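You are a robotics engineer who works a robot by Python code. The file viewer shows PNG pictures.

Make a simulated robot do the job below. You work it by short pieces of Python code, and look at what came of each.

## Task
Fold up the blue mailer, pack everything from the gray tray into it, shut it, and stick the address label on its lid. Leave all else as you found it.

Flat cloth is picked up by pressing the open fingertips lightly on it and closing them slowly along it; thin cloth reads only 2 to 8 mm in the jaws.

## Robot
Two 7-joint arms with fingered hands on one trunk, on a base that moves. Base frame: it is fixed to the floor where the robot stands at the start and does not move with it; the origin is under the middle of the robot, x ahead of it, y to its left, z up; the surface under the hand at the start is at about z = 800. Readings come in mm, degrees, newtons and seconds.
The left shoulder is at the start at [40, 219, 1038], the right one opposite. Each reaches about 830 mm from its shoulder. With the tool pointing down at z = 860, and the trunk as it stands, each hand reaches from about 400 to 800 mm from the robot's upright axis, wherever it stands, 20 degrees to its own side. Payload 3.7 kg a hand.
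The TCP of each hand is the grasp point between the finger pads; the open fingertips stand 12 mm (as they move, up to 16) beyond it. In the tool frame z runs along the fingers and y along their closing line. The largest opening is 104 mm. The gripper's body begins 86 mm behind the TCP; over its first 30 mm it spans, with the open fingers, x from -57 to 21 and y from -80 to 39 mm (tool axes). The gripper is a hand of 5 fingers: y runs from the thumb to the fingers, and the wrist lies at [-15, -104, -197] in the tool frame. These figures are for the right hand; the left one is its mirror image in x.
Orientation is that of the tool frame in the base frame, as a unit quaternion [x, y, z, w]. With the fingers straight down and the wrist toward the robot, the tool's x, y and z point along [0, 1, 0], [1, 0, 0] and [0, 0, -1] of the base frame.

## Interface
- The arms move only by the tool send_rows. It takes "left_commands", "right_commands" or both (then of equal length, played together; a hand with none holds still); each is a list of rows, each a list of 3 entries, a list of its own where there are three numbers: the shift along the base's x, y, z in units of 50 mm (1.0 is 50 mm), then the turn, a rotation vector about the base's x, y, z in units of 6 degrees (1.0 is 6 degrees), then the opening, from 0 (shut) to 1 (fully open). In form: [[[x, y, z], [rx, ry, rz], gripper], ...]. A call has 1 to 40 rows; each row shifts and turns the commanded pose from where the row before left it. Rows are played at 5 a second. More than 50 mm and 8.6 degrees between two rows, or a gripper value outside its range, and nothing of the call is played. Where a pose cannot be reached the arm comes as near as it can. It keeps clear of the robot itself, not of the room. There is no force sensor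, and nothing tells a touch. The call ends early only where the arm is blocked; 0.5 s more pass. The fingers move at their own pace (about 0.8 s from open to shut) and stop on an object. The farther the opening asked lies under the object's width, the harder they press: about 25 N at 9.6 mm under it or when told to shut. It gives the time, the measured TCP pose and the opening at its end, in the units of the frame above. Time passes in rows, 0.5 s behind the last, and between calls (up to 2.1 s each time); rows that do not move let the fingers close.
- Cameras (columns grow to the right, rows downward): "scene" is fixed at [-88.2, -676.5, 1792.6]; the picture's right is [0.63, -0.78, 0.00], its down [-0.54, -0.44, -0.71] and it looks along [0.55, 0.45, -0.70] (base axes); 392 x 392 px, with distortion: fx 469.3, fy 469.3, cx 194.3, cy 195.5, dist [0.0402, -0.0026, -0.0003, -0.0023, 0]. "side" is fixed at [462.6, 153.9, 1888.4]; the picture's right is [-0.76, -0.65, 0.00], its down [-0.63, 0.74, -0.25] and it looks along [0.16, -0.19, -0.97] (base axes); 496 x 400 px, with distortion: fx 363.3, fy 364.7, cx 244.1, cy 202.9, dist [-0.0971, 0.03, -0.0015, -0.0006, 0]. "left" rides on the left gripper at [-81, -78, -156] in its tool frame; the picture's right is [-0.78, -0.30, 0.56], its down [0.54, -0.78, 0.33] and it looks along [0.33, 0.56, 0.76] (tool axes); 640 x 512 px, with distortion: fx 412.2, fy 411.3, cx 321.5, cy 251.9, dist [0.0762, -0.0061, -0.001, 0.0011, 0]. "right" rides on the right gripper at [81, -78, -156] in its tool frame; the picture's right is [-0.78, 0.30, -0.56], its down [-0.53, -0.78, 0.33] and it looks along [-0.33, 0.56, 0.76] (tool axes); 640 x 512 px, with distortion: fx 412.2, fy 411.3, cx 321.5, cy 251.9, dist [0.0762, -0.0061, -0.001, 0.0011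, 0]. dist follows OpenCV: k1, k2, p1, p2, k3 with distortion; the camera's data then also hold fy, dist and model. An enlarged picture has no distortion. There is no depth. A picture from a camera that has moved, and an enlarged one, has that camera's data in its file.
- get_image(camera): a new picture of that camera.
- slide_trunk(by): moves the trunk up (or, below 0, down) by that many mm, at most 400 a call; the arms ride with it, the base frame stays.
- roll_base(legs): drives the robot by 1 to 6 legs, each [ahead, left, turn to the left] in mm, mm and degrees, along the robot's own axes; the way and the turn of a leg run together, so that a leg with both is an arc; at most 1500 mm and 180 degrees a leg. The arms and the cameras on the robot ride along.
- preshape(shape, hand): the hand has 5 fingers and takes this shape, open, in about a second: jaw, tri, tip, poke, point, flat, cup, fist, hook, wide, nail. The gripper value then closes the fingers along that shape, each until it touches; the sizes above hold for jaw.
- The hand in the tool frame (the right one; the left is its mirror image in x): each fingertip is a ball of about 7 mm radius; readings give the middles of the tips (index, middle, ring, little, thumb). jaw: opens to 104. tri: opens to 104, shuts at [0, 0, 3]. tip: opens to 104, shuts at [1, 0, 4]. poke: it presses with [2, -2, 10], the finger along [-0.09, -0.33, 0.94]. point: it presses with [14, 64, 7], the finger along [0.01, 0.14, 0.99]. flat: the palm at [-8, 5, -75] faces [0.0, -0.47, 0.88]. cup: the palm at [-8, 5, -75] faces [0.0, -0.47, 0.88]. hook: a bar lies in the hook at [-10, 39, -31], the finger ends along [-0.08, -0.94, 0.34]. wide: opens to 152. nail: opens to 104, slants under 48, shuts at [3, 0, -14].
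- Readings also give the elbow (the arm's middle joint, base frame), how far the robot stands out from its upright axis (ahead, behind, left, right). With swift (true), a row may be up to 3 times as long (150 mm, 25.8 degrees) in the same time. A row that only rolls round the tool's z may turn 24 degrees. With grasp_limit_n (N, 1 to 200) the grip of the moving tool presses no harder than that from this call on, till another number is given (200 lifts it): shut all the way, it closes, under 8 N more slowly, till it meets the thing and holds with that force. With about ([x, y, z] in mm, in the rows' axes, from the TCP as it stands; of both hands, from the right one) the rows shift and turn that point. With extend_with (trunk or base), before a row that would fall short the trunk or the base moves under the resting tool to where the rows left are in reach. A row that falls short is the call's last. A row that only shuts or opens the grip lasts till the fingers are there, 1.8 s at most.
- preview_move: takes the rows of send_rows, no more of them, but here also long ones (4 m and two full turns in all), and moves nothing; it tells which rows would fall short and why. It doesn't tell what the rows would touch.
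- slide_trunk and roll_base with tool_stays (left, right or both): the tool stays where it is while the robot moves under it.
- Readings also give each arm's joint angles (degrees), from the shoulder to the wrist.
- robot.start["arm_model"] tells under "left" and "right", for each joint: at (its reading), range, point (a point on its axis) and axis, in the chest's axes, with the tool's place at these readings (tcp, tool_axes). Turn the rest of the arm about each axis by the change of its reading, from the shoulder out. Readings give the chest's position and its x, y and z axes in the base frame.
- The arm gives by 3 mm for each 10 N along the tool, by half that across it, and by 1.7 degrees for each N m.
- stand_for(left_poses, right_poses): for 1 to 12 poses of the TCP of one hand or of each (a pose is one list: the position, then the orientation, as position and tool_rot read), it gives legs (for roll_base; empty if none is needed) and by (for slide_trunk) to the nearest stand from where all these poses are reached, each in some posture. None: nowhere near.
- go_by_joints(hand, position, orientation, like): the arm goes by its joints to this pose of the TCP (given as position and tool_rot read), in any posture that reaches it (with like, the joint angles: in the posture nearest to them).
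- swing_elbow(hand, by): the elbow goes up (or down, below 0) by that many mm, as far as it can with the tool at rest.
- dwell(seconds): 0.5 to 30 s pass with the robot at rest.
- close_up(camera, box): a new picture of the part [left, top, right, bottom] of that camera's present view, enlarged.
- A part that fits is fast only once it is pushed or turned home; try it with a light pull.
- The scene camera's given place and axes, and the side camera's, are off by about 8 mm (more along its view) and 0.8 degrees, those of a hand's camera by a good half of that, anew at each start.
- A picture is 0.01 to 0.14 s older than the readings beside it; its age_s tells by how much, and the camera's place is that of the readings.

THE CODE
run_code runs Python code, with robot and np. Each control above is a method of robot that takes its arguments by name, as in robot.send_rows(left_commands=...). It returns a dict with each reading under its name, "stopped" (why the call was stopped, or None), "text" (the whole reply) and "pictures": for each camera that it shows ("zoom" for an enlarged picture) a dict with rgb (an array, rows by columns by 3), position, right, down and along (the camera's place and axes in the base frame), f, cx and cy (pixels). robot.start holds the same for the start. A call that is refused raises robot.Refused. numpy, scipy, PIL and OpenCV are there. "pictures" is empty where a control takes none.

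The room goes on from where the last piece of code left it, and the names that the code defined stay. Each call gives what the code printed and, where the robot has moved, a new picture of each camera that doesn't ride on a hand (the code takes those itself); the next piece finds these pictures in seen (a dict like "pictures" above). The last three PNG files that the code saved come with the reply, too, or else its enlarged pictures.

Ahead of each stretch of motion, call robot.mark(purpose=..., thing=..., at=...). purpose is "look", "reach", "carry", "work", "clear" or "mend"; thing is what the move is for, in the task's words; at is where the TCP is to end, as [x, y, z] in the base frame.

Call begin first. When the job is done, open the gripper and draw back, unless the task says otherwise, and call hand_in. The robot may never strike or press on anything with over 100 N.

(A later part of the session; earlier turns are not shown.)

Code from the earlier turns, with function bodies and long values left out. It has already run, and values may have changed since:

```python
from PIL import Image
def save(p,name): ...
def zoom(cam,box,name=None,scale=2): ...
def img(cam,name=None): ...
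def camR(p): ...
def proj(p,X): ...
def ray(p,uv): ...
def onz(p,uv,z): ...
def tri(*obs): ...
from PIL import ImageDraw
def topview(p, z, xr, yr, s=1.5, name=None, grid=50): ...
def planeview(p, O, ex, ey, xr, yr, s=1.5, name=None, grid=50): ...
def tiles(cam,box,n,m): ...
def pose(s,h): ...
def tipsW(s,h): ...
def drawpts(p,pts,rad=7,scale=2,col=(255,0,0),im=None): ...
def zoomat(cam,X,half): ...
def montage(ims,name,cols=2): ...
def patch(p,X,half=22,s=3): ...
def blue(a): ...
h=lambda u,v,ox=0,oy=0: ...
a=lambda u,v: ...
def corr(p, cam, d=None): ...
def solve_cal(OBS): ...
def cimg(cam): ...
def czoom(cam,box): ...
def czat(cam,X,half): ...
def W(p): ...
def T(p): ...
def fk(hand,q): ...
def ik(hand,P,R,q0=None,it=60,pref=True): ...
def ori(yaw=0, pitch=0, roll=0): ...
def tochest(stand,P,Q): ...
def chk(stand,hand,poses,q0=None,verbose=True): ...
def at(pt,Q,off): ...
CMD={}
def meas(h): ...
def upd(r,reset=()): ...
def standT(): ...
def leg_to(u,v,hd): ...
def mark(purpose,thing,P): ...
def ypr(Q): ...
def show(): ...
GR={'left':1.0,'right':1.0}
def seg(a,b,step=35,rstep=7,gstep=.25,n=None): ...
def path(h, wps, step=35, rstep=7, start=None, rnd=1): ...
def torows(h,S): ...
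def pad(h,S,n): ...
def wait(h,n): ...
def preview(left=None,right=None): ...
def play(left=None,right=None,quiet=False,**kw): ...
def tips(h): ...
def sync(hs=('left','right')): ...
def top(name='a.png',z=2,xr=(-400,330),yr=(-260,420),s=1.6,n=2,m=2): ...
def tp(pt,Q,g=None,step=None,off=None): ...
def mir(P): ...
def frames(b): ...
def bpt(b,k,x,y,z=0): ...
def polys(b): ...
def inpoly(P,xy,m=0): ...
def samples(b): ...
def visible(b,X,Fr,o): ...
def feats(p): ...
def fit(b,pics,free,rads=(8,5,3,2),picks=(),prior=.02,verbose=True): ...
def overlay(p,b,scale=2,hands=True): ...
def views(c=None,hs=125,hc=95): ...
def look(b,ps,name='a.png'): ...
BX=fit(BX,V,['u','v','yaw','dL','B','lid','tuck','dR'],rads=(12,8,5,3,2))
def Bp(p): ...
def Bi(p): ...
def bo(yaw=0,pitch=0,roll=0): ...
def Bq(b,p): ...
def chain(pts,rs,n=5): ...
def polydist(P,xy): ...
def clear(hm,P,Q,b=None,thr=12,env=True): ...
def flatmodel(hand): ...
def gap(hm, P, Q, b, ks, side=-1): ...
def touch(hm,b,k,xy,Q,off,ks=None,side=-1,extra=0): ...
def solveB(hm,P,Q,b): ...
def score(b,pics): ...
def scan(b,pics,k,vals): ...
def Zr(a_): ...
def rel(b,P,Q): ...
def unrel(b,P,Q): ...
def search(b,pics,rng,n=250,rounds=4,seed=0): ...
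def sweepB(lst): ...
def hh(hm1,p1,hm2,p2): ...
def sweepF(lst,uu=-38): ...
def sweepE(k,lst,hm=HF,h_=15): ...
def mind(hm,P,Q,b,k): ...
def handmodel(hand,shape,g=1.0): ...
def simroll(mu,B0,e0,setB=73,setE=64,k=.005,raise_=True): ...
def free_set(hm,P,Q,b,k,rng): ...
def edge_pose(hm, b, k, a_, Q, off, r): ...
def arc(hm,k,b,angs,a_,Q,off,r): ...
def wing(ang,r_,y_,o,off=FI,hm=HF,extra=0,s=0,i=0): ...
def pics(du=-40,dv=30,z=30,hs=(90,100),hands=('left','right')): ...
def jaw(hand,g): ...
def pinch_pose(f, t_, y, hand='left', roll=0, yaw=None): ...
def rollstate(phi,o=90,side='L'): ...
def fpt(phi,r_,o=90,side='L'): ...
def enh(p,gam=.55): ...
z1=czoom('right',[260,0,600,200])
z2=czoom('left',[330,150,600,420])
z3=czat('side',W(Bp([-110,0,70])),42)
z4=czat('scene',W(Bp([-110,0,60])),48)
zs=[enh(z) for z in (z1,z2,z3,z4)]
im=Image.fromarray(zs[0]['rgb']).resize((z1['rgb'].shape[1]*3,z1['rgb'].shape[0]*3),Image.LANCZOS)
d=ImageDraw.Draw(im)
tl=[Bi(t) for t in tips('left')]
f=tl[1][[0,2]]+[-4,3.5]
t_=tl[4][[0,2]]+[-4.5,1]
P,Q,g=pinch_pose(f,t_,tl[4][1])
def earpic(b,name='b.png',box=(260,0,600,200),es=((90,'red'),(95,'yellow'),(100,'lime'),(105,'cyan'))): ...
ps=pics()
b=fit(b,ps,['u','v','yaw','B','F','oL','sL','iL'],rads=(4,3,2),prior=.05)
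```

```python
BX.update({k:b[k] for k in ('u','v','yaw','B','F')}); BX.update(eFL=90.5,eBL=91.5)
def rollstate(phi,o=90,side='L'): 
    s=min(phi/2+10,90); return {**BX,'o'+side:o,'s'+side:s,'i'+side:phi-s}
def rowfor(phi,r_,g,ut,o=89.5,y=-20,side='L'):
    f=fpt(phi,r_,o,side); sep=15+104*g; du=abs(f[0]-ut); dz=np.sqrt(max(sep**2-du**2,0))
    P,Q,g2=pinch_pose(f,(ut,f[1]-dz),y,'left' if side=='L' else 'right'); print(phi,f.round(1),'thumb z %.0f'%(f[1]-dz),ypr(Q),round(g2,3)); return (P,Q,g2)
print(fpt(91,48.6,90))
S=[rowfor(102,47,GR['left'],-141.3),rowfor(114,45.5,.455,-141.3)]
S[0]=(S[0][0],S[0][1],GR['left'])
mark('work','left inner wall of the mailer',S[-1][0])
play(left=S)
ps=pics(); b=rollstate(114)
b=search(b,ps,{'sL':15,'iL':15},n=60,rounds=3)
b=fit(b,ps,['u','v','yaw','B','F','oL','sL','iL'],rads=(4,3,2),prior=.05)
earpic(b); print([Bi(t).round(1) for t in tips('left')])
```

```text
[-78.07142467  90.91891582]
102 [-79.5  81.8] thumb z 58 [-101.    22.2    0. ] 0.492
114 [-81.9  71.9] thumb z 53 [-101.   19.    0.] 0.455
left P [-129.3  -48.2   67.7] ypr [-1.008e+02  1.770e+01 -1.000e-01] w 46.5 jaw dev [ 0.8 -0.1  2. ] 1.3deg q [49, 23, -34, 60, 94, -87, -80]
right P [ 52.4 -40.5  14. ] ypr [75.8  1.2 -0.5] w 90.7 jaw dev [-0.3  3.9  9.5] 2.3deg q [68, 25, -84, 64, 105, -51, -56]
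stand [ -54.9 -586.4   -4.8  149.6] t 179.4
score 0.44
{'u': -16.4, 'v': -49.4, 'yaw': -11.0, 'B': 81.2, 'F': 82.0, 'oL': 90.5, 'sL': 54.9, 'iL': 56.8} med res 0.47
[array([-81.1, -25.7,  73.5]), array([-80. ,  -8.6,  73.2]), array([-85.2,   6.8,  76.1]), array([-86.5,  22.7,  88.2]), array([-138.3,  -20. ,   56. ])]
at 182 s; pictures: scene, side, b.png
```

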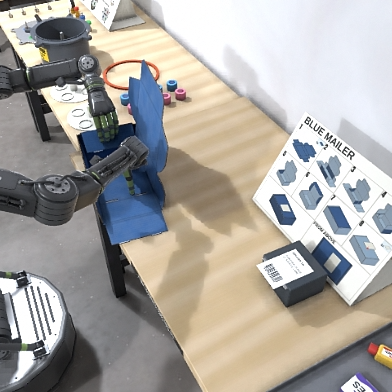

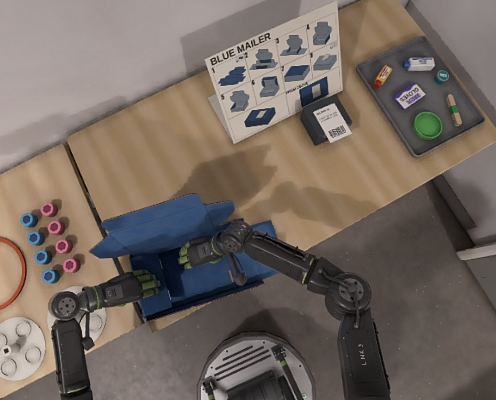

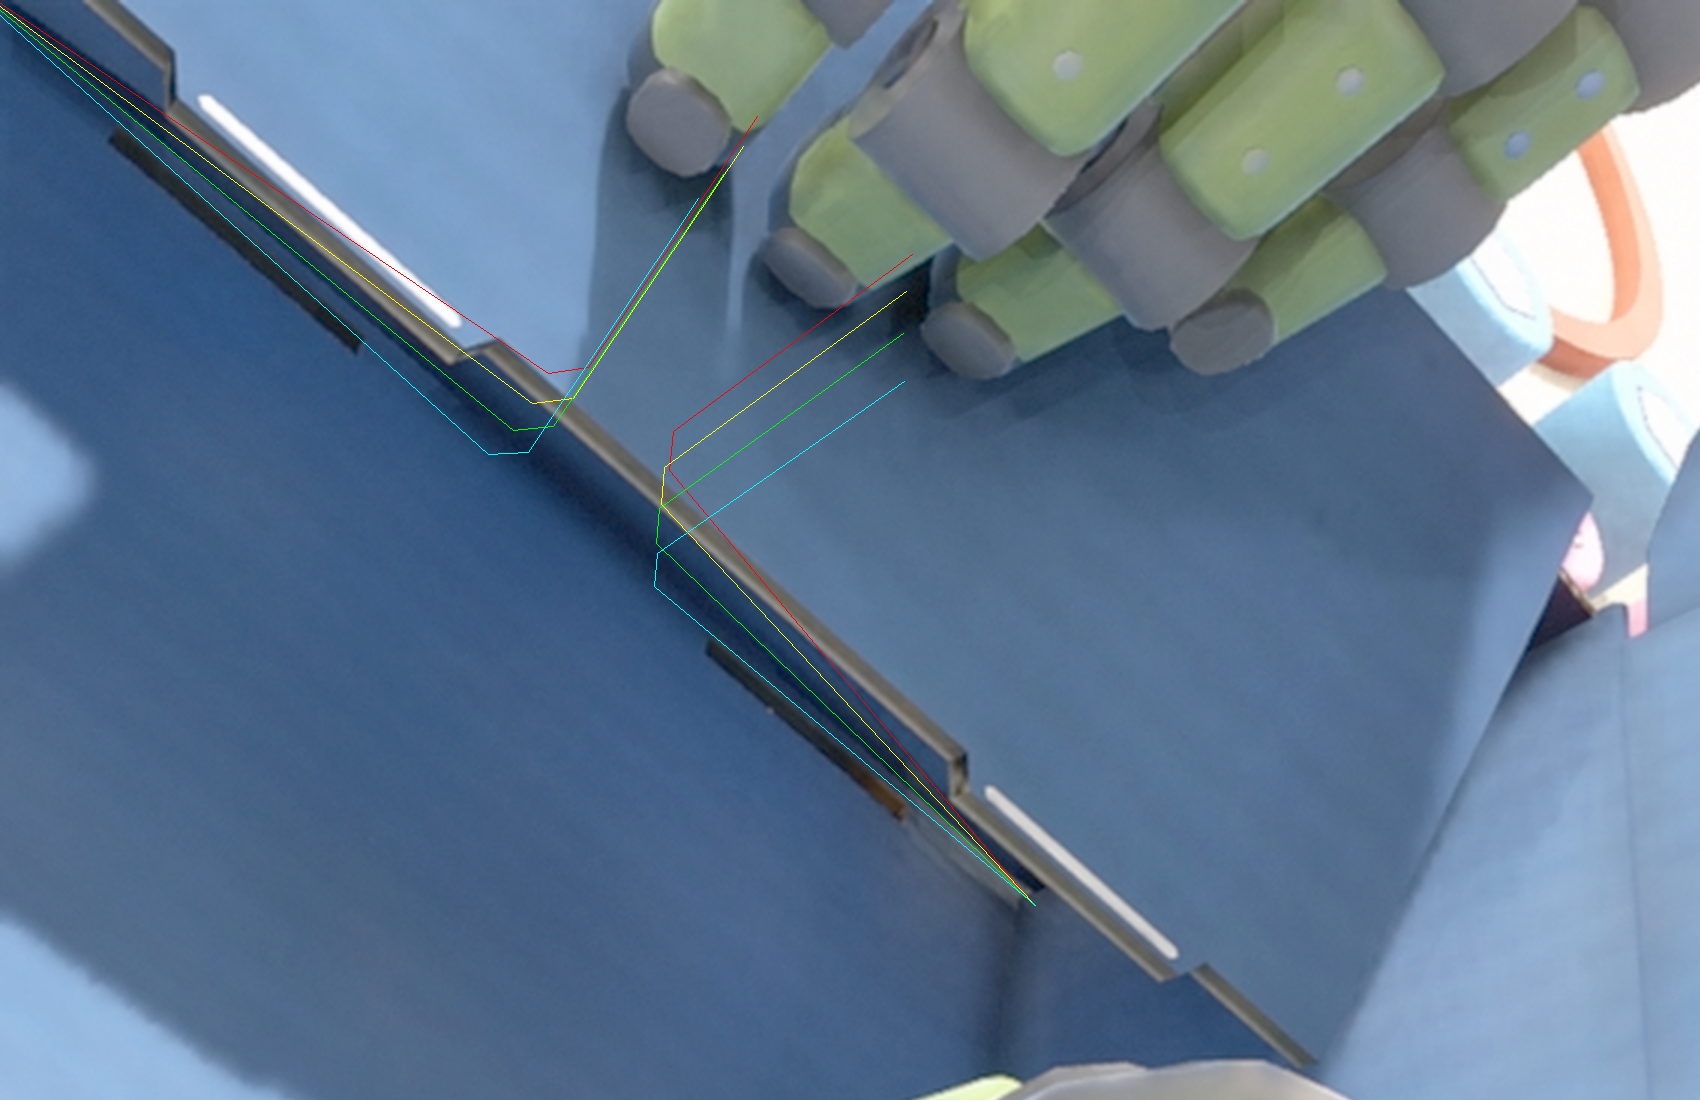

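```python
S=[rowfor(125,44.5,.41,-143.5,89),rowfor(137,45,.355,-143.5,89),rowfor(148,47,.295,-143.5,89)]
play(left=S)
ps=pics(); b=rollstate(146)
b=search(b,ps,{'sL':15,'iL':15},n=60,rounds=3)
b=fit(b,ps,['u','v','yaw','B','F','oL','sL','iL'],rads=(4,3,2),prior=.05)
earpic(b,es=()); print([Bi(t).round(1) for t in tips('left')])
```

```text
125 [-85.9  63.9] thumb z 62 [-101.     3.4    0. ] 0.41
137 [-90.   54.7] thumb z 55 [-101.     1.6    0. ] 0.37
148 [-94.6  45.8] thumb z 46 [-101.     1.8    0. ] 0.326
Traceback (most recent call last):
  File "code103", line 3, in <module>
    play(left=S)
    ~~~~^^^^^^^^
  File "code16", line 35, in play
    r=robot.send_rows(**{h_+'_commands':torows(h_,v[i:i+40]) for h_,v in S.items()},**kw); upd(r)
Refused: row 1 steps farther than a row can; nothing moved
at 184 s; pictures: scene, side
```

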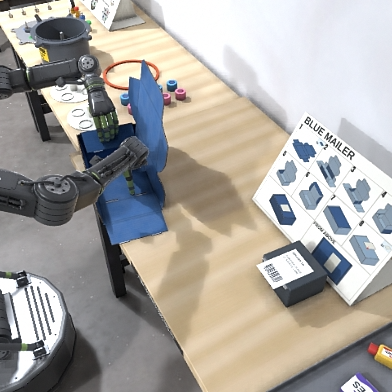

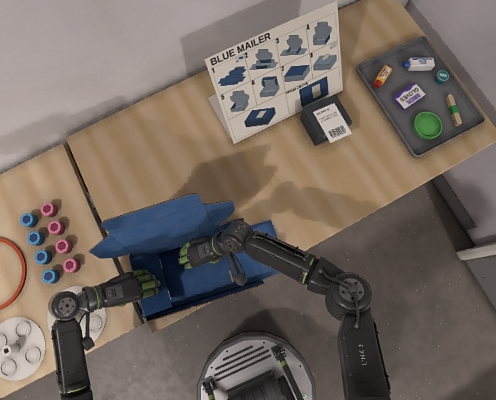

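```python
def rowp(phi,r_,pitch,ut,o=89,y=-20,side='L'):
    f=fpt(phi,r_,o,side); du=abs(f[0]-ut); dz=du*np.tan(np.radians(pitch-1.5))
    P,Q,g2=pinch_pose(f,(ut,f[1]-dz),y,'left' if side=='L' else 'right'); print(phi,f.round(1),'thumb z %.0f'%(f[1]-dz),round(g2,3)); return (P,Q,g2)
S=[rowp(125,44.5,14.5,-143.3),rowp(137,45,11,-143.5),rowp(148,47,7.5,-143.5)]
play(left=S)
ps=pics(); b=rollstate(146)
b=search(b,ps,{'sL':15,'iL':15},n=60,rounds=3)
b=fit(b,ps,['u','v','yaw','B','F','oL','sL','iL'],rads=(4,3,2),prior=.05)
earpic(b,es=()); print([Bi(t).round(1) for t in tips('left')])
```

```text
125 [-85.9  63.9] thumb z 51 0.422
137 [-90.   54.7] thumb z 46 0.377
148 [-94.6  45.8] thumb z 41 0.329
left P [-132.7  -46.9   58.2] ypr [-101.4    7.8    0.7] w 43.2 jaw dev [ 4.2 -0.1 11.7] 0.9deg q [51, 24, -39, 63, 87, -86, -76]
right P [ 52.4 -40.9  14. ] ypr [75.8  1.2 -0.5] w 89.0 jaw dev [-0.3  3.6  9.5] 2.3deg q [68, 25, -84, 63, 105, -51, -56]
stand [ -54.8 -586.4   -4.9  150.2] t 187.4
score 0.40
{'u': -16.6, 'v': -49.4, 'yaw': -11.0, 'B': 81.7, 'F': 82.5, 'oL': 90.4, 'sL': 51.3, 'iL': 76.8} med res 0.44
[array([-85.5, -25.6,  58.4]), array([-83.7,  -8.1,  59.8]), array([-87.3,   8.3,  62.7]), array([-88.9,  23. ,  73.8]), array([-140.6,  -19.1,   52. ])]
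at 190 s; pictures: scene, side, b.png
```

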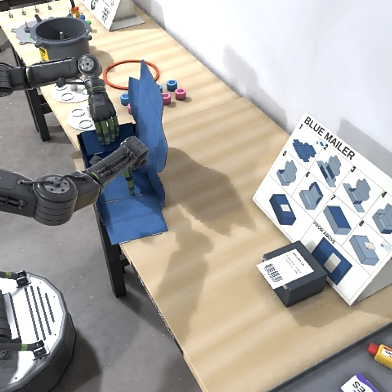

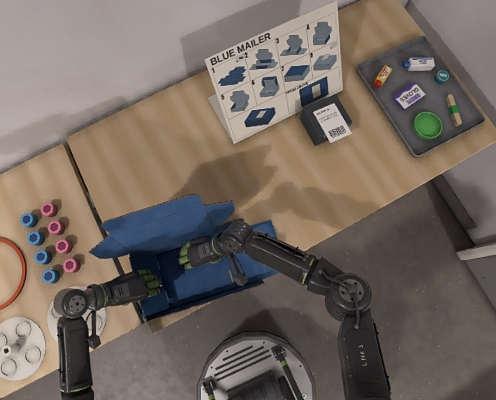

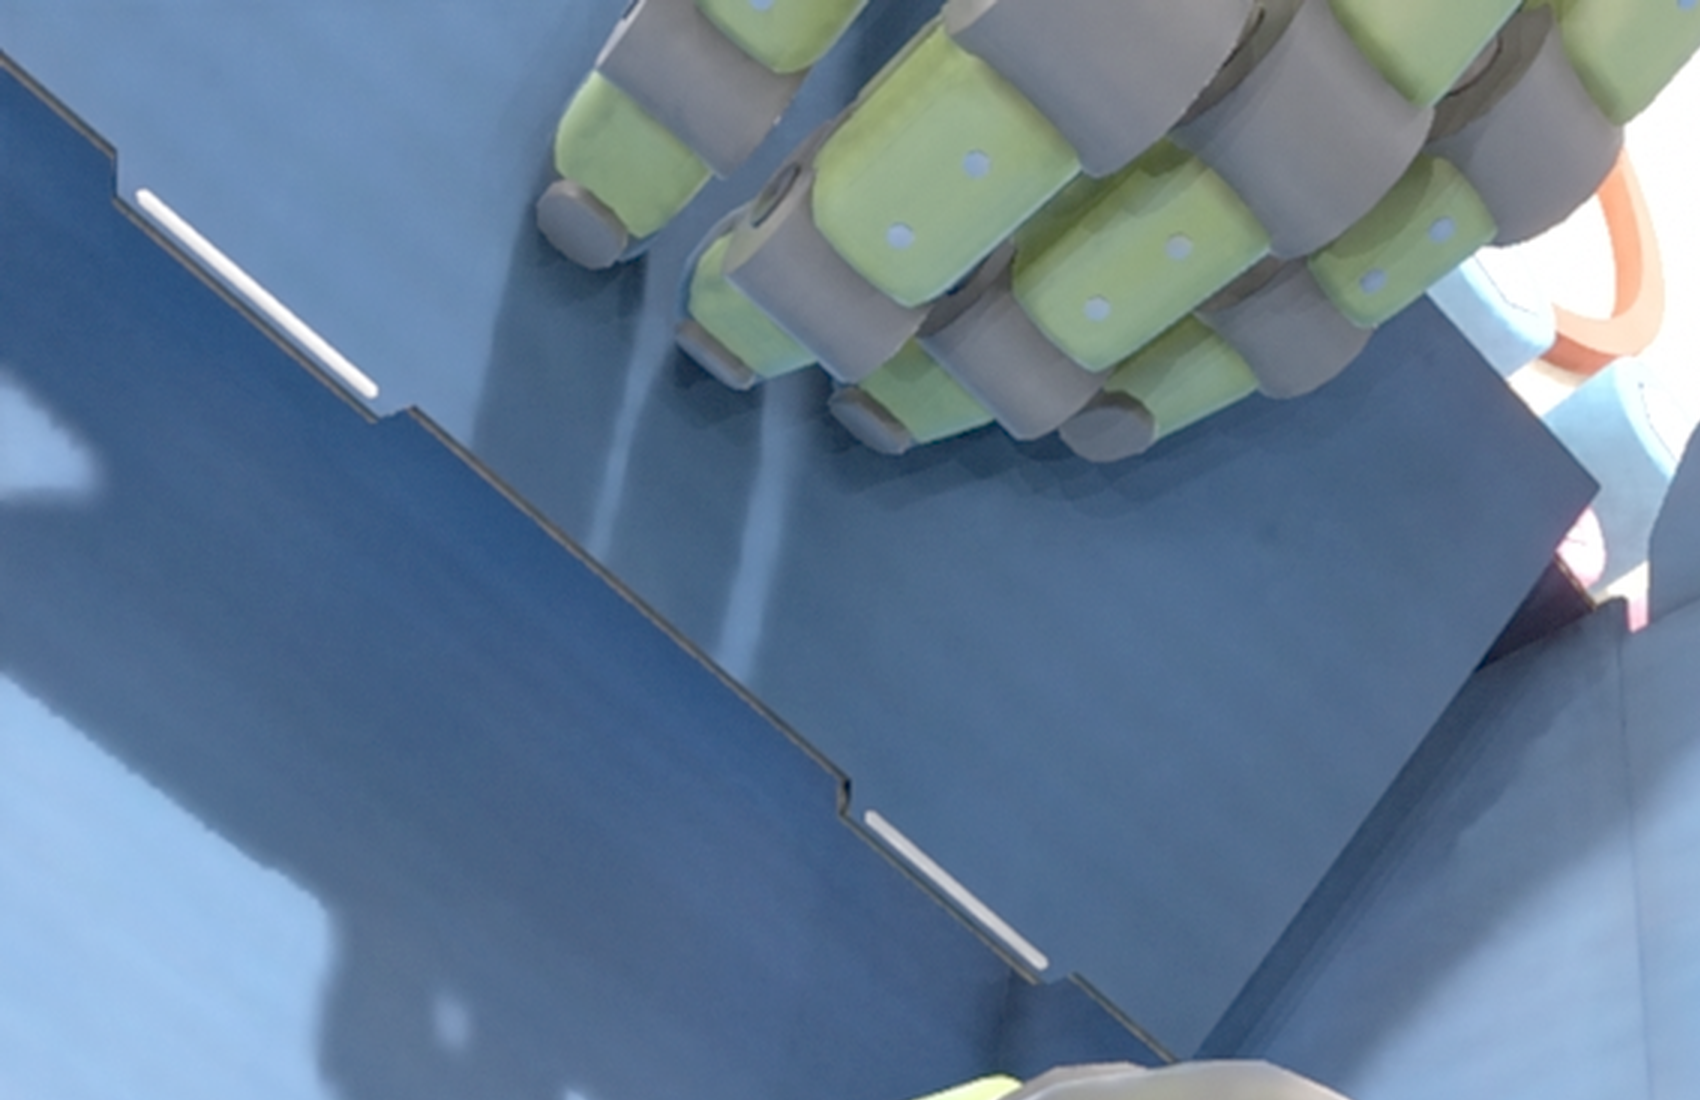

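```python
BX.update({k:b[k] for k in ('u','v','yaw','B','F')})
def zbig(cam,X,half,bs=(),gam=.6,sc=2):
    z=czat(cam,W(X),half); im=Image.fromarray(enh(z,gam)['rgb']).resize((z['rgb'].shape[1]*sc,z['rgb'].shape[0]*sc),Image.LANCZOS); d=ImageDraw.Draw(im)
    for pts,c in bs: d.line([tuple(p) for p in (proj(z,W(np.array(pts)))+.5)*sc],fill=c,width=1)
    return im,z
def prof(bb,y,zz=-1.25): return [bpt(bb,'oL',-195,y*86.5/82.5,zz),bpt(bb,'oL',-210.7,y*86.5/82.5,zz),bpt(bb,'sL',-210.7,y,zz),bpt(bb,'sL',-217,y,zz),bpt(bb,'iL',-217,y,zz),bpt(bb,'iL',-293.3,y*79.6/82.5,zz)]
bs=lambda y:[(prof({**b,'sL':s,'iL':128.1-s},y),c) for s,c in ((40,'red'),(64,'yellow'),(85,'lime'))]
i1,_=zbig('left',Bp([-125,-84,78]),55,bs(-82.5)); i2,_=zbig('right',Bp([-118,84,70]),55,bs(82.5))
i3,_=zbig('left',Bp([-125,-84,78]),55); i4,_=zbig('right',Bp([-118,84,70]),55)
montage([i1,i2],'a.png',2); montage([i3,i4],'b.png',2)
```

```text
at 192 s; pictures: none, as the robot has not moved
```

View a.png

```text
The path a.png is not an absolute path, it should start with `/`. Maybe you meant /a.png?
```

```python
import os; print(os.getcwd(), os.listdir('.')[:30])
montage([i1,i2],'c1.png',2); montage([i3,i4],'c2.png',2); print(i1.size)
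```

```text
/workdir/runs/start0 ['now.json', '.link', '.new', 'a.png', '.mark', 'c.png', '.shown', 'printed.txt', 'pics', 'b.png']
(1280, 1024)
at 192 s; pictures: none, as the robot has not moved
```

View /workdir/runs/start0/c1.png

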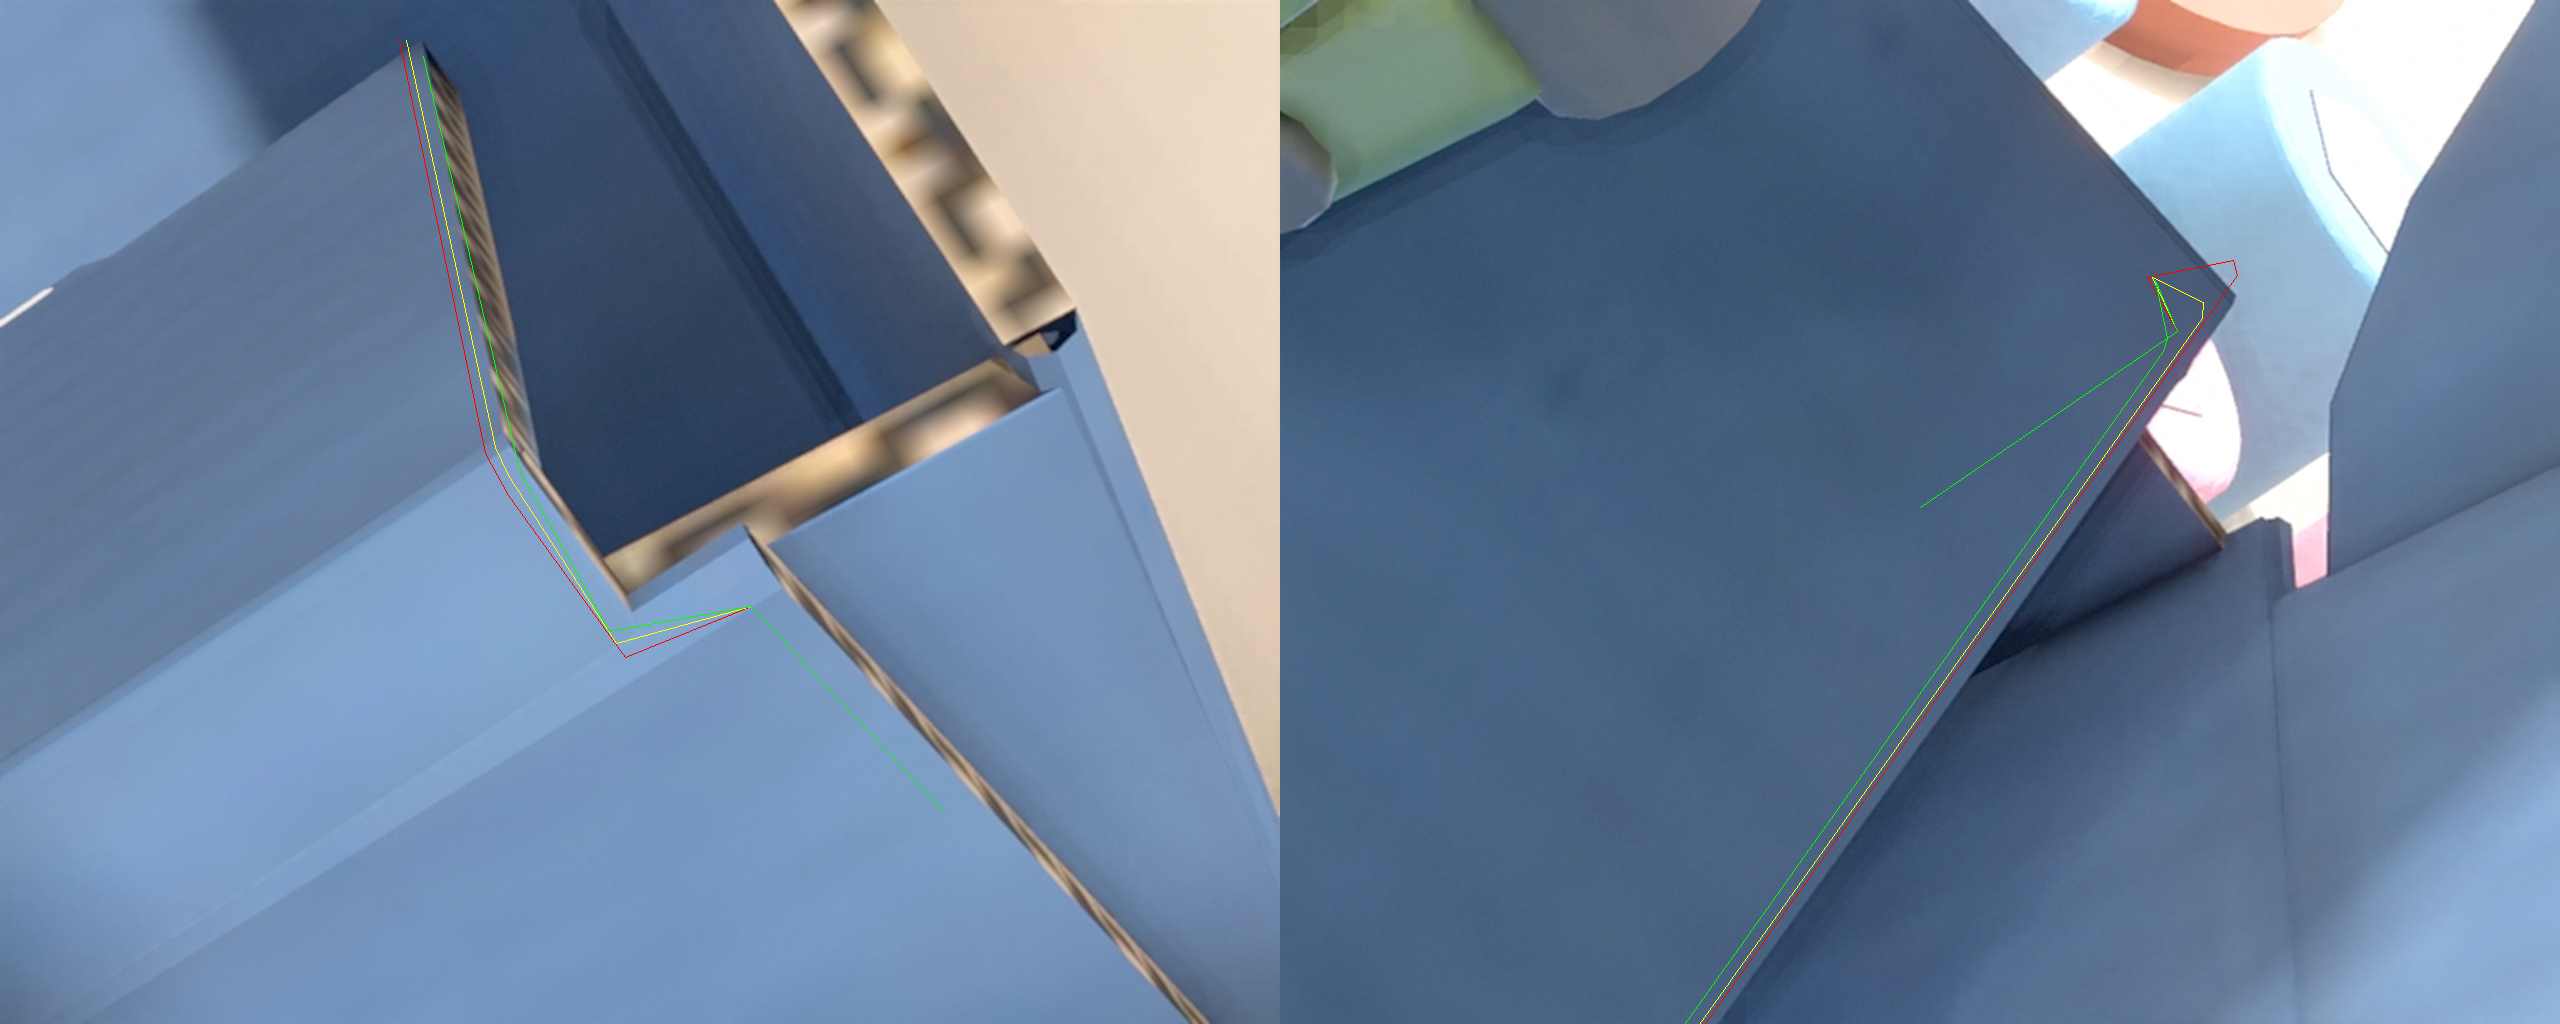

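View /workdir/runs/start0/c2.png

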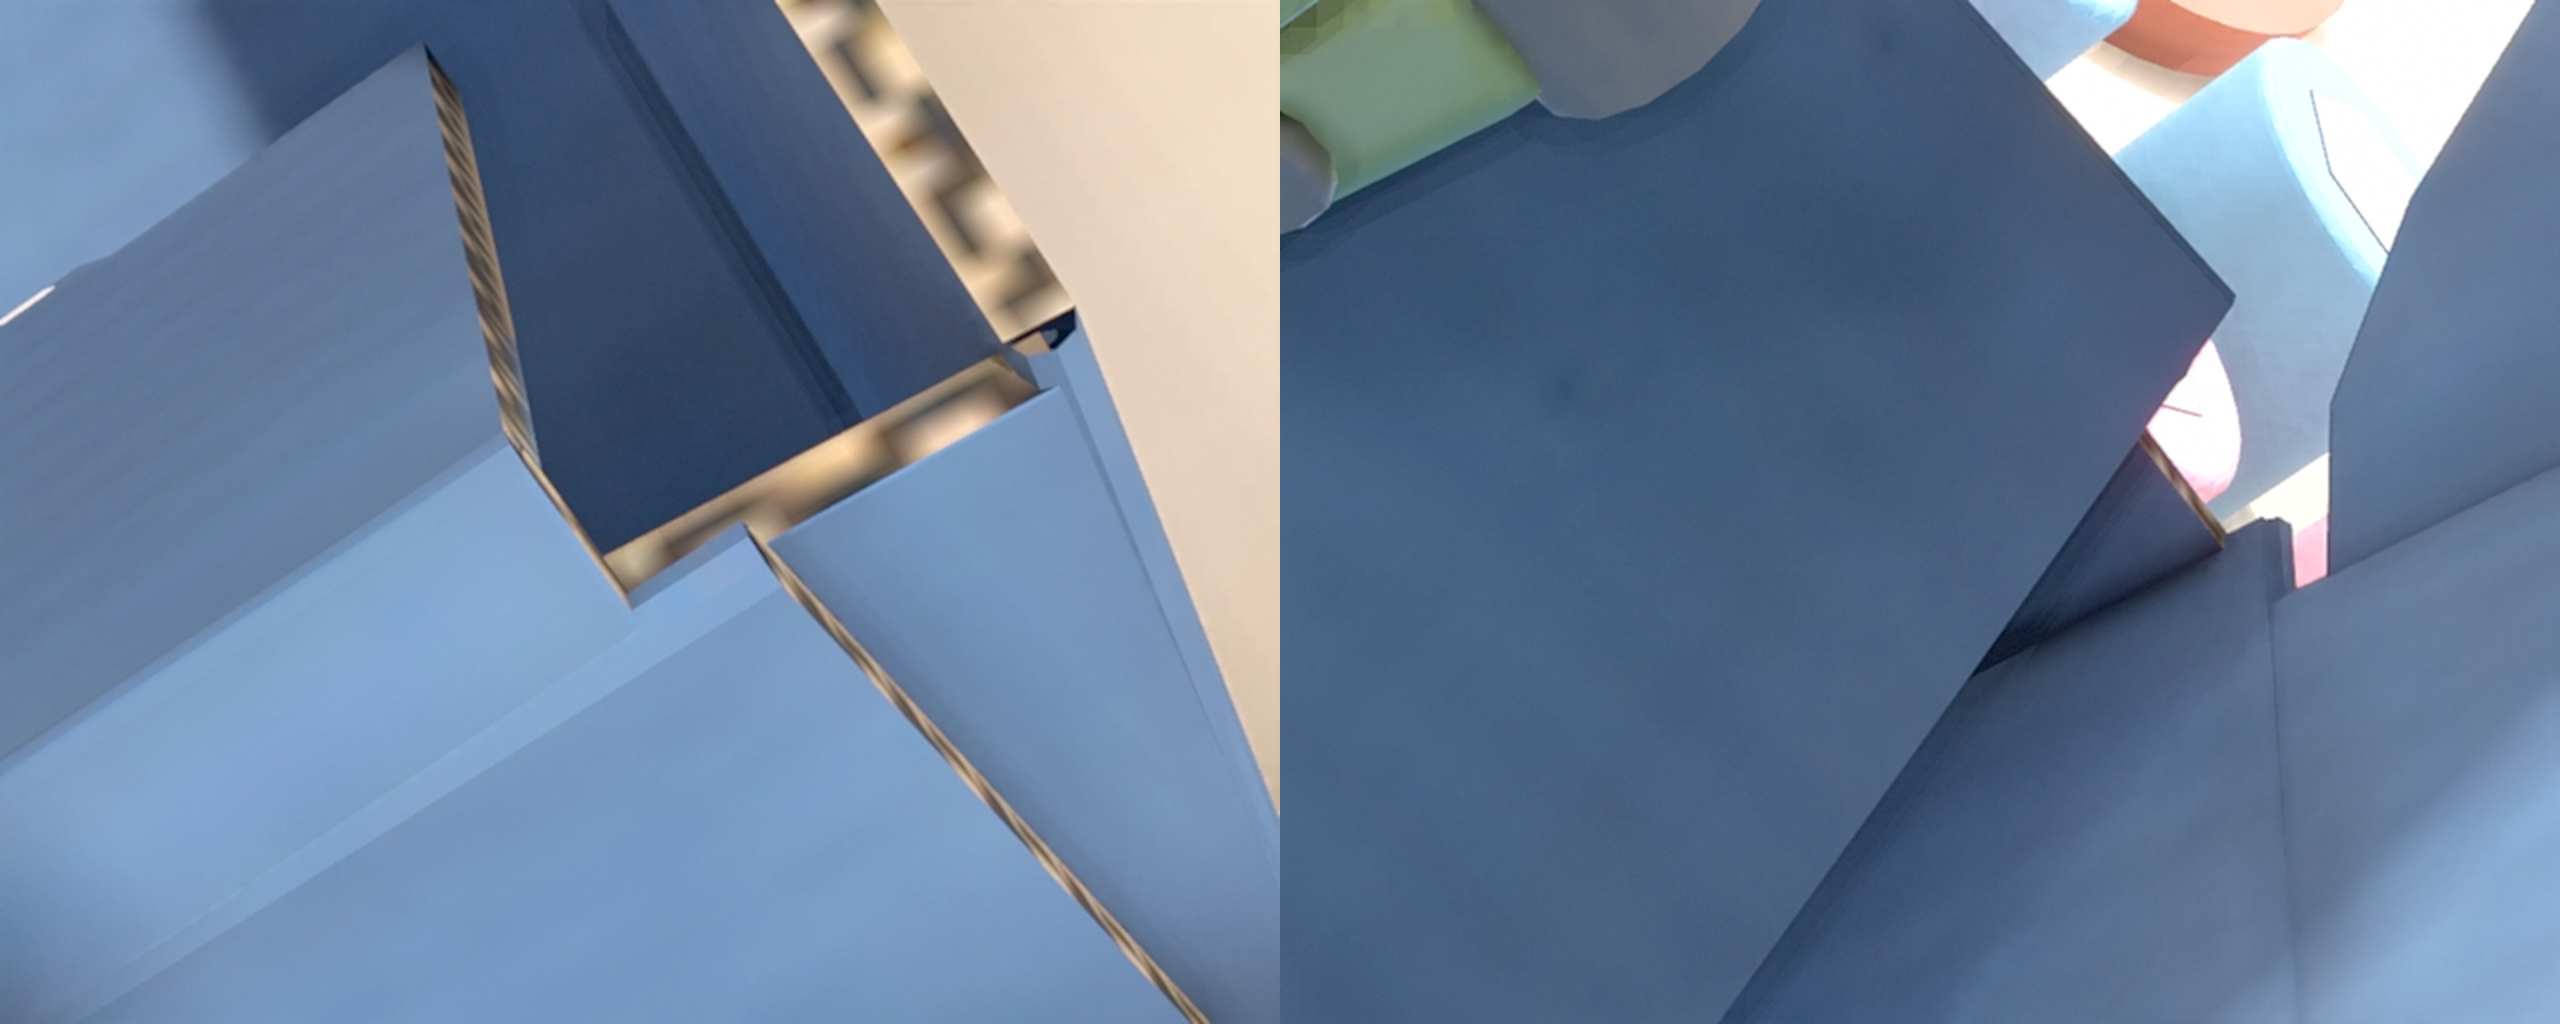

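```python
upd(robot.dwell(seconds=.5)); show()
ps=pics(); b2=fit(b,ps,['u','v','yaw','B','F','oL','sL','iL'],rads=(4,3,2),prior=.05)
print([Bi(t).round(1) for t in tips('left')])
```

```text
left P [-133.2  -46.8   57.7] ypr [-101.3    7.9    0.8] w 43.1 jaw dev [ 3.7  0.  11.2] 0.9deg q [51, 24, -39, 63, 87, -86, -76]
right P [ 53.  -40.7  12.9] ypr [75.7  1.2 -0.3] w 92.6 jaw dev [0.3 3.8 8.4] 2.2deg q [68, 25, -84, 63, 105, -51, -56]
stand [ -54.9 -586.4   -4.8  150.1] t 193.0
{'u': -16.8, 'v': -49.2, 'yaw': -11.0, 'B': 81.8, 'F': 82.5, 'oL': 90.4, 'sL': 57.0, 'iL': 71.7} med res 0.44
[array([-84.7, -25.8,  58.2]), array([-83.8,  -8.4,  59.3]), array([-87.4,   8. ,  62.3]), array([-89.1,  22.7,  73.3]), array([-140.1,  -20.2,   50.9])]
at 194 s; pictures: scene, side, 512_zoom.png, 513_zoom.png
```

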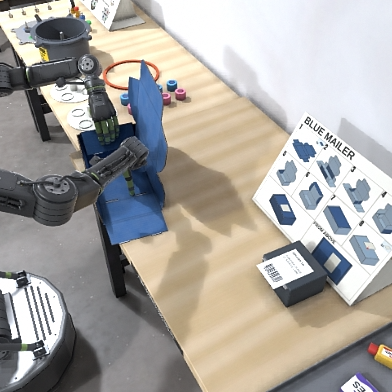

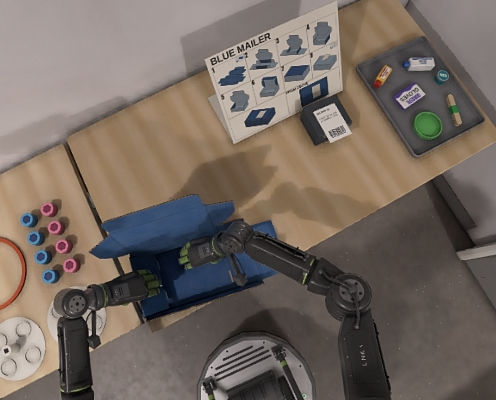

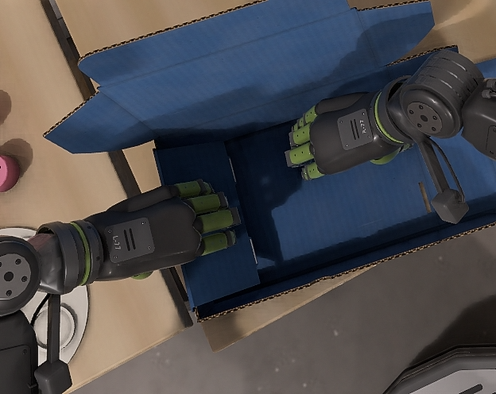

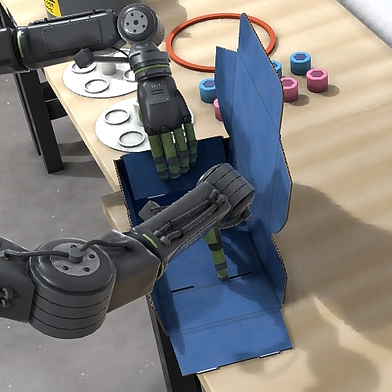

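```python
_,zl=zbig('left',Bp([-125,-84,78]),55); _,zr=zbig('right',Bp([-118,84,70]),55)
def px(z,X): return (proj(z,W(np.array(X)))+.5)*2
def ang(p): d=p[1]-p[0]; return np.degrees(np.arctan2(-d[1],-d[0]))
print('observed ear outer top edge',ang(np.array([[1040,392.],[775,543]])),'inner',ang(np.array([[1000,358.],[605,555]])),'crease',ang(np.array([[778,585.],[80,1015]])),'H1',ang(np.array([[505,432.],[0,752]])),'F top',ang(np.array([[1075,308.],[875,0]])))
print('model crease',ang(px(zl,[bpt(b2,'oL',-210.7,-86,-1.25),bpt(b2,'oL',-210.7,-55,-1.25)])),'H1',ang(px(zl,[bpt(b2,'iL',-217,-82,-1.25),bpt(b2,'iL',-217,-55,-1.25)])),'F top',ang(px(zl,[bpt(b2,'F',-129,-164,-1.25),bpt(b2,'F',-105,-164,-1.25)])))
for e in (86,90,94,98,102):
    bb={**b2,'eFL':e,'eBL':e}
    p1=px(zl,[bpt(bb,'eFL',-130,-161,-1.25),bpt(bb,'eFL',-140,-160.3,-1.25)]);p2=px(zl,[bpt(bb,'eFL',-130,-161,1.25),bpt(bb,'eFL',-144,-160,1.25)])
    p3=px(zr,[bpt(bb,'eBL',-130,161,1.25),bpt(bb,'eBL',-144,160,1.25)])
    print(e,round(ang(p1),1),round(ang(p2),1),p1.round(0).tolist(),p2.round(0).tolist(),'back',round(ang(p3),1),p3.round(0).tolist())
print('obs back',ang(np.array([[2222,548.],[2143,440]])))
```

```text
observed ear outer top edge -29.67498001460829 inner -26.507000761770914 crease -31.634973450558928 H1 -32.3609375593699 F top 57.00229489878371
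model crease -31.766120901495132 H1 -32.85644494800182 F top 57.00302746868405
86 -33.0 -33.3 [[1004.0, 472.0], [727.0, 652.0]] [[964.0, 419.0], [584.0, 667.0]] back 53.7 [[931.0, 536.0], [795.0, 351.0]]
90 -29.8 -30.1 [[1000.0, 472.0], [714.0, 636.0]] [[965.0, 416.0], [573.0, 643.0]] back 52.3 [[932.0, 538.0], [796.0, 362.0]]
94 -26.7 -27.0 [[997.0, 471.0], [703.0, 619.0]] [[967.0, 413.0], [564.0, 618.0]] back 50.7 [[933.0, 540.0], [798.0, 375.0]]
98 -23.5 -23.8 [[993.0, 471.0], [693.0, 602.0]] [[969.0, 410.0], [557.0, 592.0]] back 48.9 [[933.0, 542.0], [800.0, 388.0]]
102 -20.4 -20.7 [[990.0, 470.0], [685.0, 583.0]] [[971.0, 407.0], [553.0, 565.0]] back 46.9 [[934.0, 543.0], [803.0, 403.0]]
obs back 53.81522102322316
at 194 s; pictures: 518_zoom.png, 520_zoom.png
```

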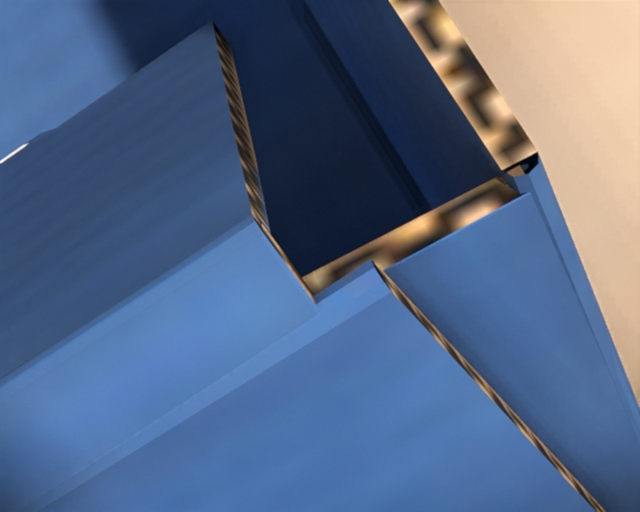

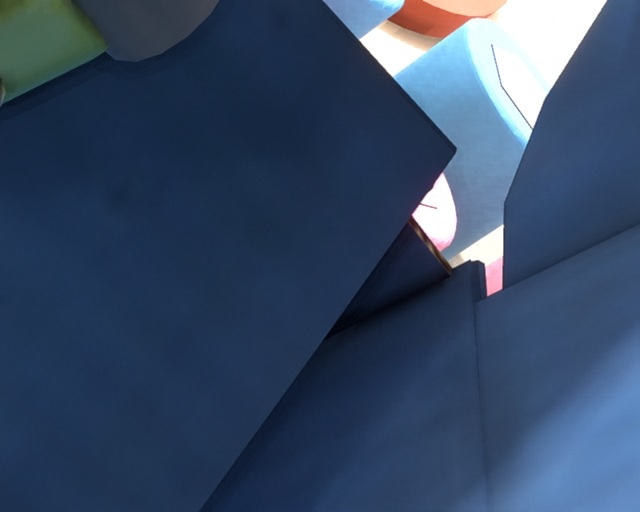

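```python
BX.update({k:b2[k] for k in ('u','v','yaw','B','F')})
def rollstate(phi,o=90,side='L'): return {**BX,'o'+side:o,'s'+side:phi/2,'i'+side:phi/2}
S=[rowp(126,44,11,-141.5,90),rowp(110,45,16,-139.8,91),rowp(95,46.5,19.5,-138.5,91.3)]
mark('mend','left inner wall of the mailer',S[-1][0])
play(left=S)
ps=pics(); b=rollstate(95,91.3)
b=fit(b,ps,['u','v','yaw','B','F','oL','sL','iL'],rads=(4,3,2),prior=.05)
earpic(b,'e1.png'); print([Bi(t).round(1) for t in tips('left')])
```

```text
126 [-85.9  63.6] thumb z 54 0.397
110 [-80.4  75. ] thumb z 60 0.445
95 [-78.3  87.2] thumb z 68 0.464
left P [-127.6  -47.5   82.7] ypr [-101.    17.7   -0. ] w 48.1 jaw dev [0.1 0.5 2.1] 1.6deg q [50, 24, -34, 61, 94, -88, -78]
right P [ 53.1 -40.5  13.3] ypr [75.7  1.3 -0.4] w 91.3 jaw dev [0.4 4.  8.8] 2.4deg q [68, 26, -84, 64, 105, -51, -56]
stand [ -54.9 -586.4   -4.8  148.8] t 194.8
{'u': -17.0, 'v': -49.3, 'yaw': -11.0, 'B': 81.6, 'F': 82.5, 'oL': 90.2, 'sL': 48.5, 'iL': 50.1} med res 0.48
[array([-76.2, -26.1,  88. ]), array([-75.3,  -8.5,  90.3]), array([-81.1,   7.2,  91.8]), array([-83.6,  24. , 103.6]), array([-137.4,  -19.7,   70.6])]
at 197 s; pictures: scene, side, e1.png
```

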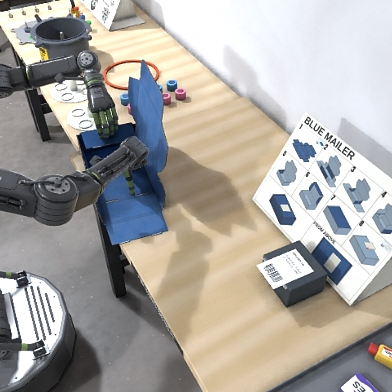

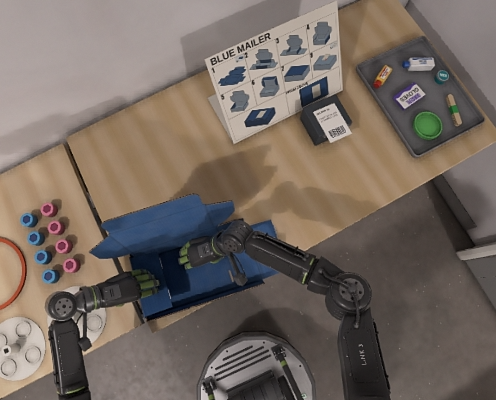

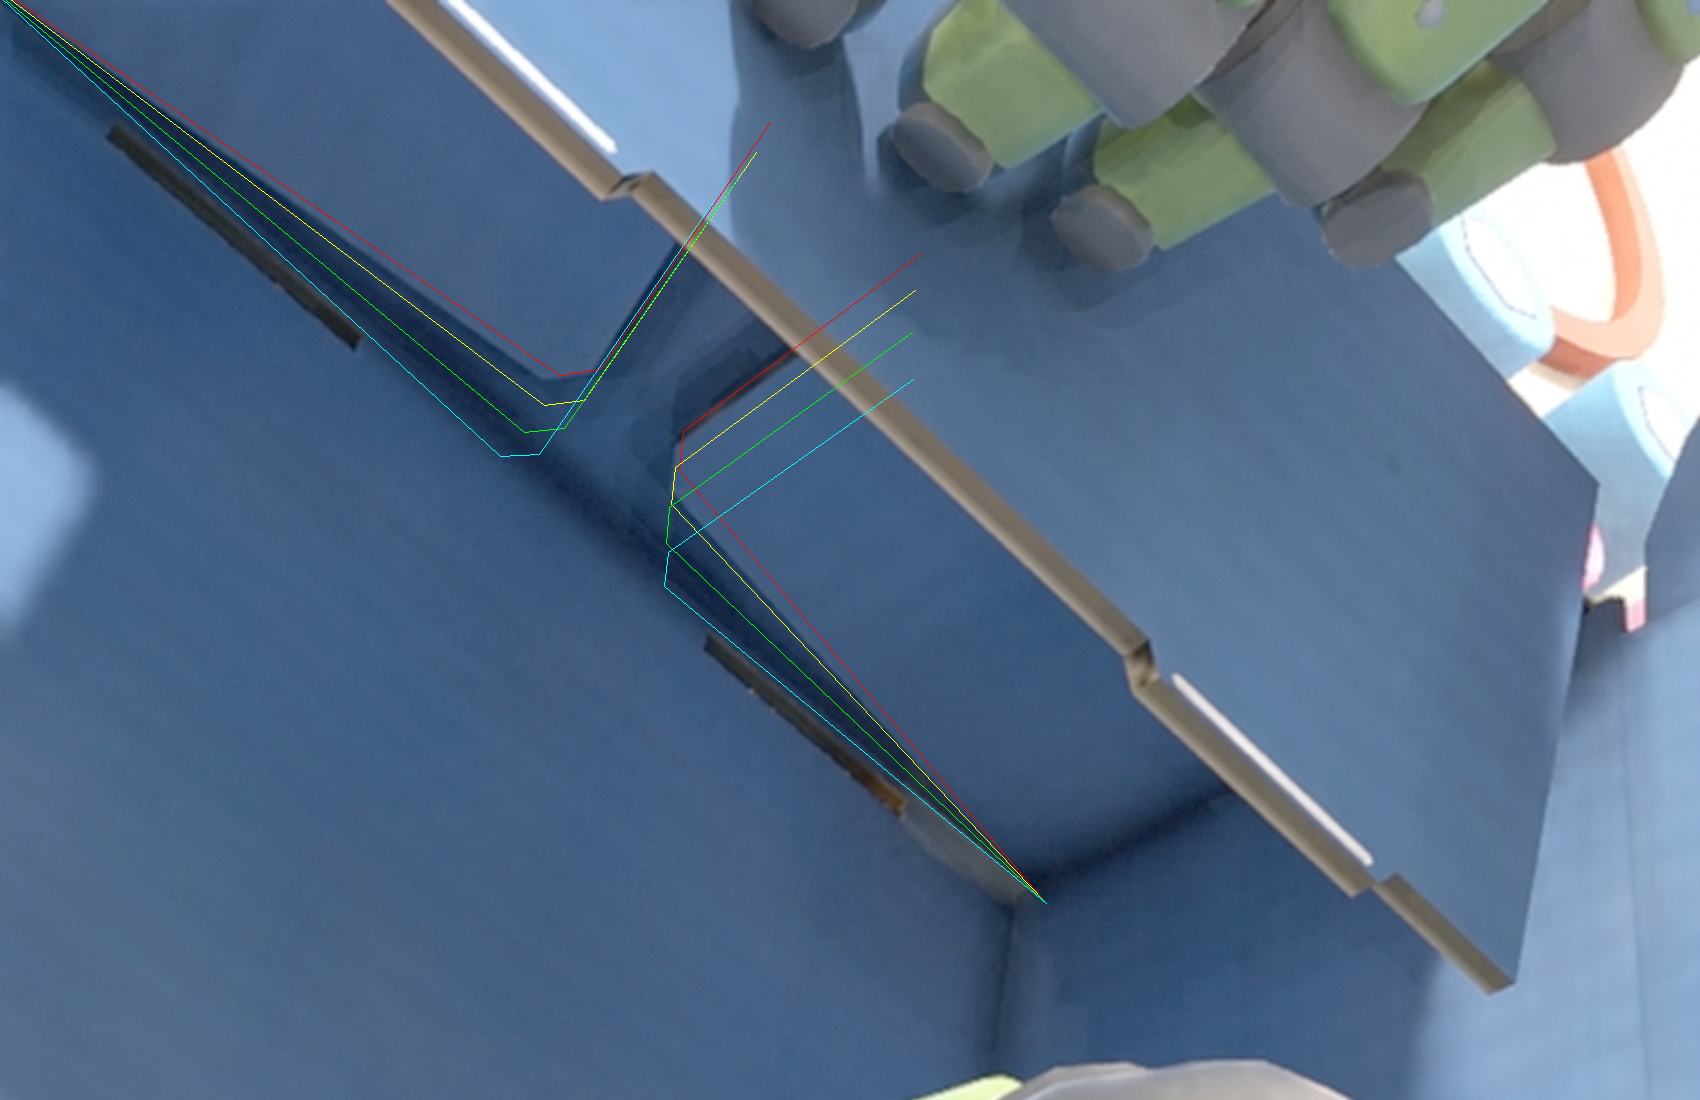

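```python
BX.update({k:b[k] for k in ('u','v','yaw','B','F','oL','sL','iL')}); BX.update(eFL=91,eBL=93)
def jp(pt,Q,g,step=None,hand='right'):
    P,Q=at(pt,Q,[-11 if hand=='right' else 11,7+52*g,4]); return (P,Q,g,step)
Qp=bo(18,24,0)
P0,Q0=CMD['right']
wp=[(P0+[0,4,16],Q0,.95,16),(P0+[5,-12,80],bo(72,6,0),.9,35),jp(Bp([12,-50,135]),bo(45,16,0),.8,35),jp(Bp([-8,-112,104]),bo(24,24,0),.7,35),jp(Bp([-18,-113,64]),Qp,.7,22),jp(Bp([-18,-96,64]),Qp,.7,6)]
Sr=path('right',wp)
HL=jaw('left',.46); PL=meas('left')
for P,Q,g in Sr: print(Bi(P+Q.apply([-11,7+52*g,4])).round(0),round(g,2),clear(jaw('right',g),P,Q,BX,thr=8),hh(HL,PL,jaw('right',g),(P,Q)))
Sl=[(CMD['left'][0]+Bp([2,0,0])-Bp([0,0,0]),CMD['left'][1],GR['left'])]
r=preview(left=Sl,right=Sr)
P,Q,g=Sr[-1]
for f_ in (86,88,89,90): print(f_,mind(jaw('right',g),P,Q,{**BX,'F':f_},'F'))
```

```text
[11. 34.  8.] 0.95 ['index/floor+ -2', 'middle/floor+ -2', 'ring/floor+ 2', 'thumb/floor+ -0', 'thumb/oR+ 2', 'index/table 1', 'middle/table 1', 'ring/table 4', 'thumb/table 2'] ring-middle 81
[11. 36. 16.] 0.95 ['index/floor+ 6', 'middle/floor+ 6', 'thumb/floor+ 8'] ring-middle 78
[16. 36. 39.] 0.93 [] ring-middle 78
[21. 35. 63.] 0.92 [] ring-middle 82
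[24. 31. 83.] 0.9 [] middle-index 81
[23. 19. 96.] 0.88 [] middle-index 75
[ 20.   2. 106.] 0.86 [] middle-index 69
[ 17. -15. 116.] 0.84 [] middle-index 65
[ 14. -32. 125.] 0.82 [] middle-index 66
[ 11. -49. 131.] 0.8 [] middle-index 70
[  7. -65. 127.] 0.78 [] index-index 73
[  2. -80. 120.] 0.75 [] index-index 77
[ -3. -96. 112.] 0.72 [] index-index 83
[  -7. -108.  101.] 0.7 [] index-index 90
[ -13. -112.   84.] 0.7 [] index-index 91
[ -18. -113.   64.] 0.7 ['ring/F- 5', 'little/F- 8'] index-index 92
[ -18. -107.   64.] 0.7 ['middle/F- 4', 'ring/F- -0', 'little/F- 2'] index-index 87
[ -18. -102.   64.] 0.7 ['index/F- 4', 'middle/F- -2', 'ring/F- -6', 'little/F- -2'] index-index 82
[-18. -96.  64.] 0.7 ['index/F- -1', 'middle/F- -8', 'ring/F+ -5', 'little/F+ -4'] index-index 77
preview 19 every row is in reach
left fingertips at the last pose, as now bent (base frame): [[648.0, 306.0, 887.0], [663.0, 299.0, 888.0], [677.0, 291.0, 890.0], [692.0, 284.0, 902.0], [681.0, 350.0, 870.0]]
right fingertips at the last pose, as now bent (base frame): [[576.0, 308.0, 878.0], [571.0, 292.0, 877.0], [566.0, 276.0, 881.0], [553.0, 263.0, 897.0], [478.0, 328.0, 831.0]]
86 (np.float64(-7.4985137103525), np.str_('ring'))
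88 (np.float64(-5.159776437248844), np.str_('ring'))
89 (np.float64(-3.9916417128034363), np.str_('ring'))
90 (np.float64(-2.8248041255439356), np.str_('ring'))
at 199 s; pictures: scene, side
```

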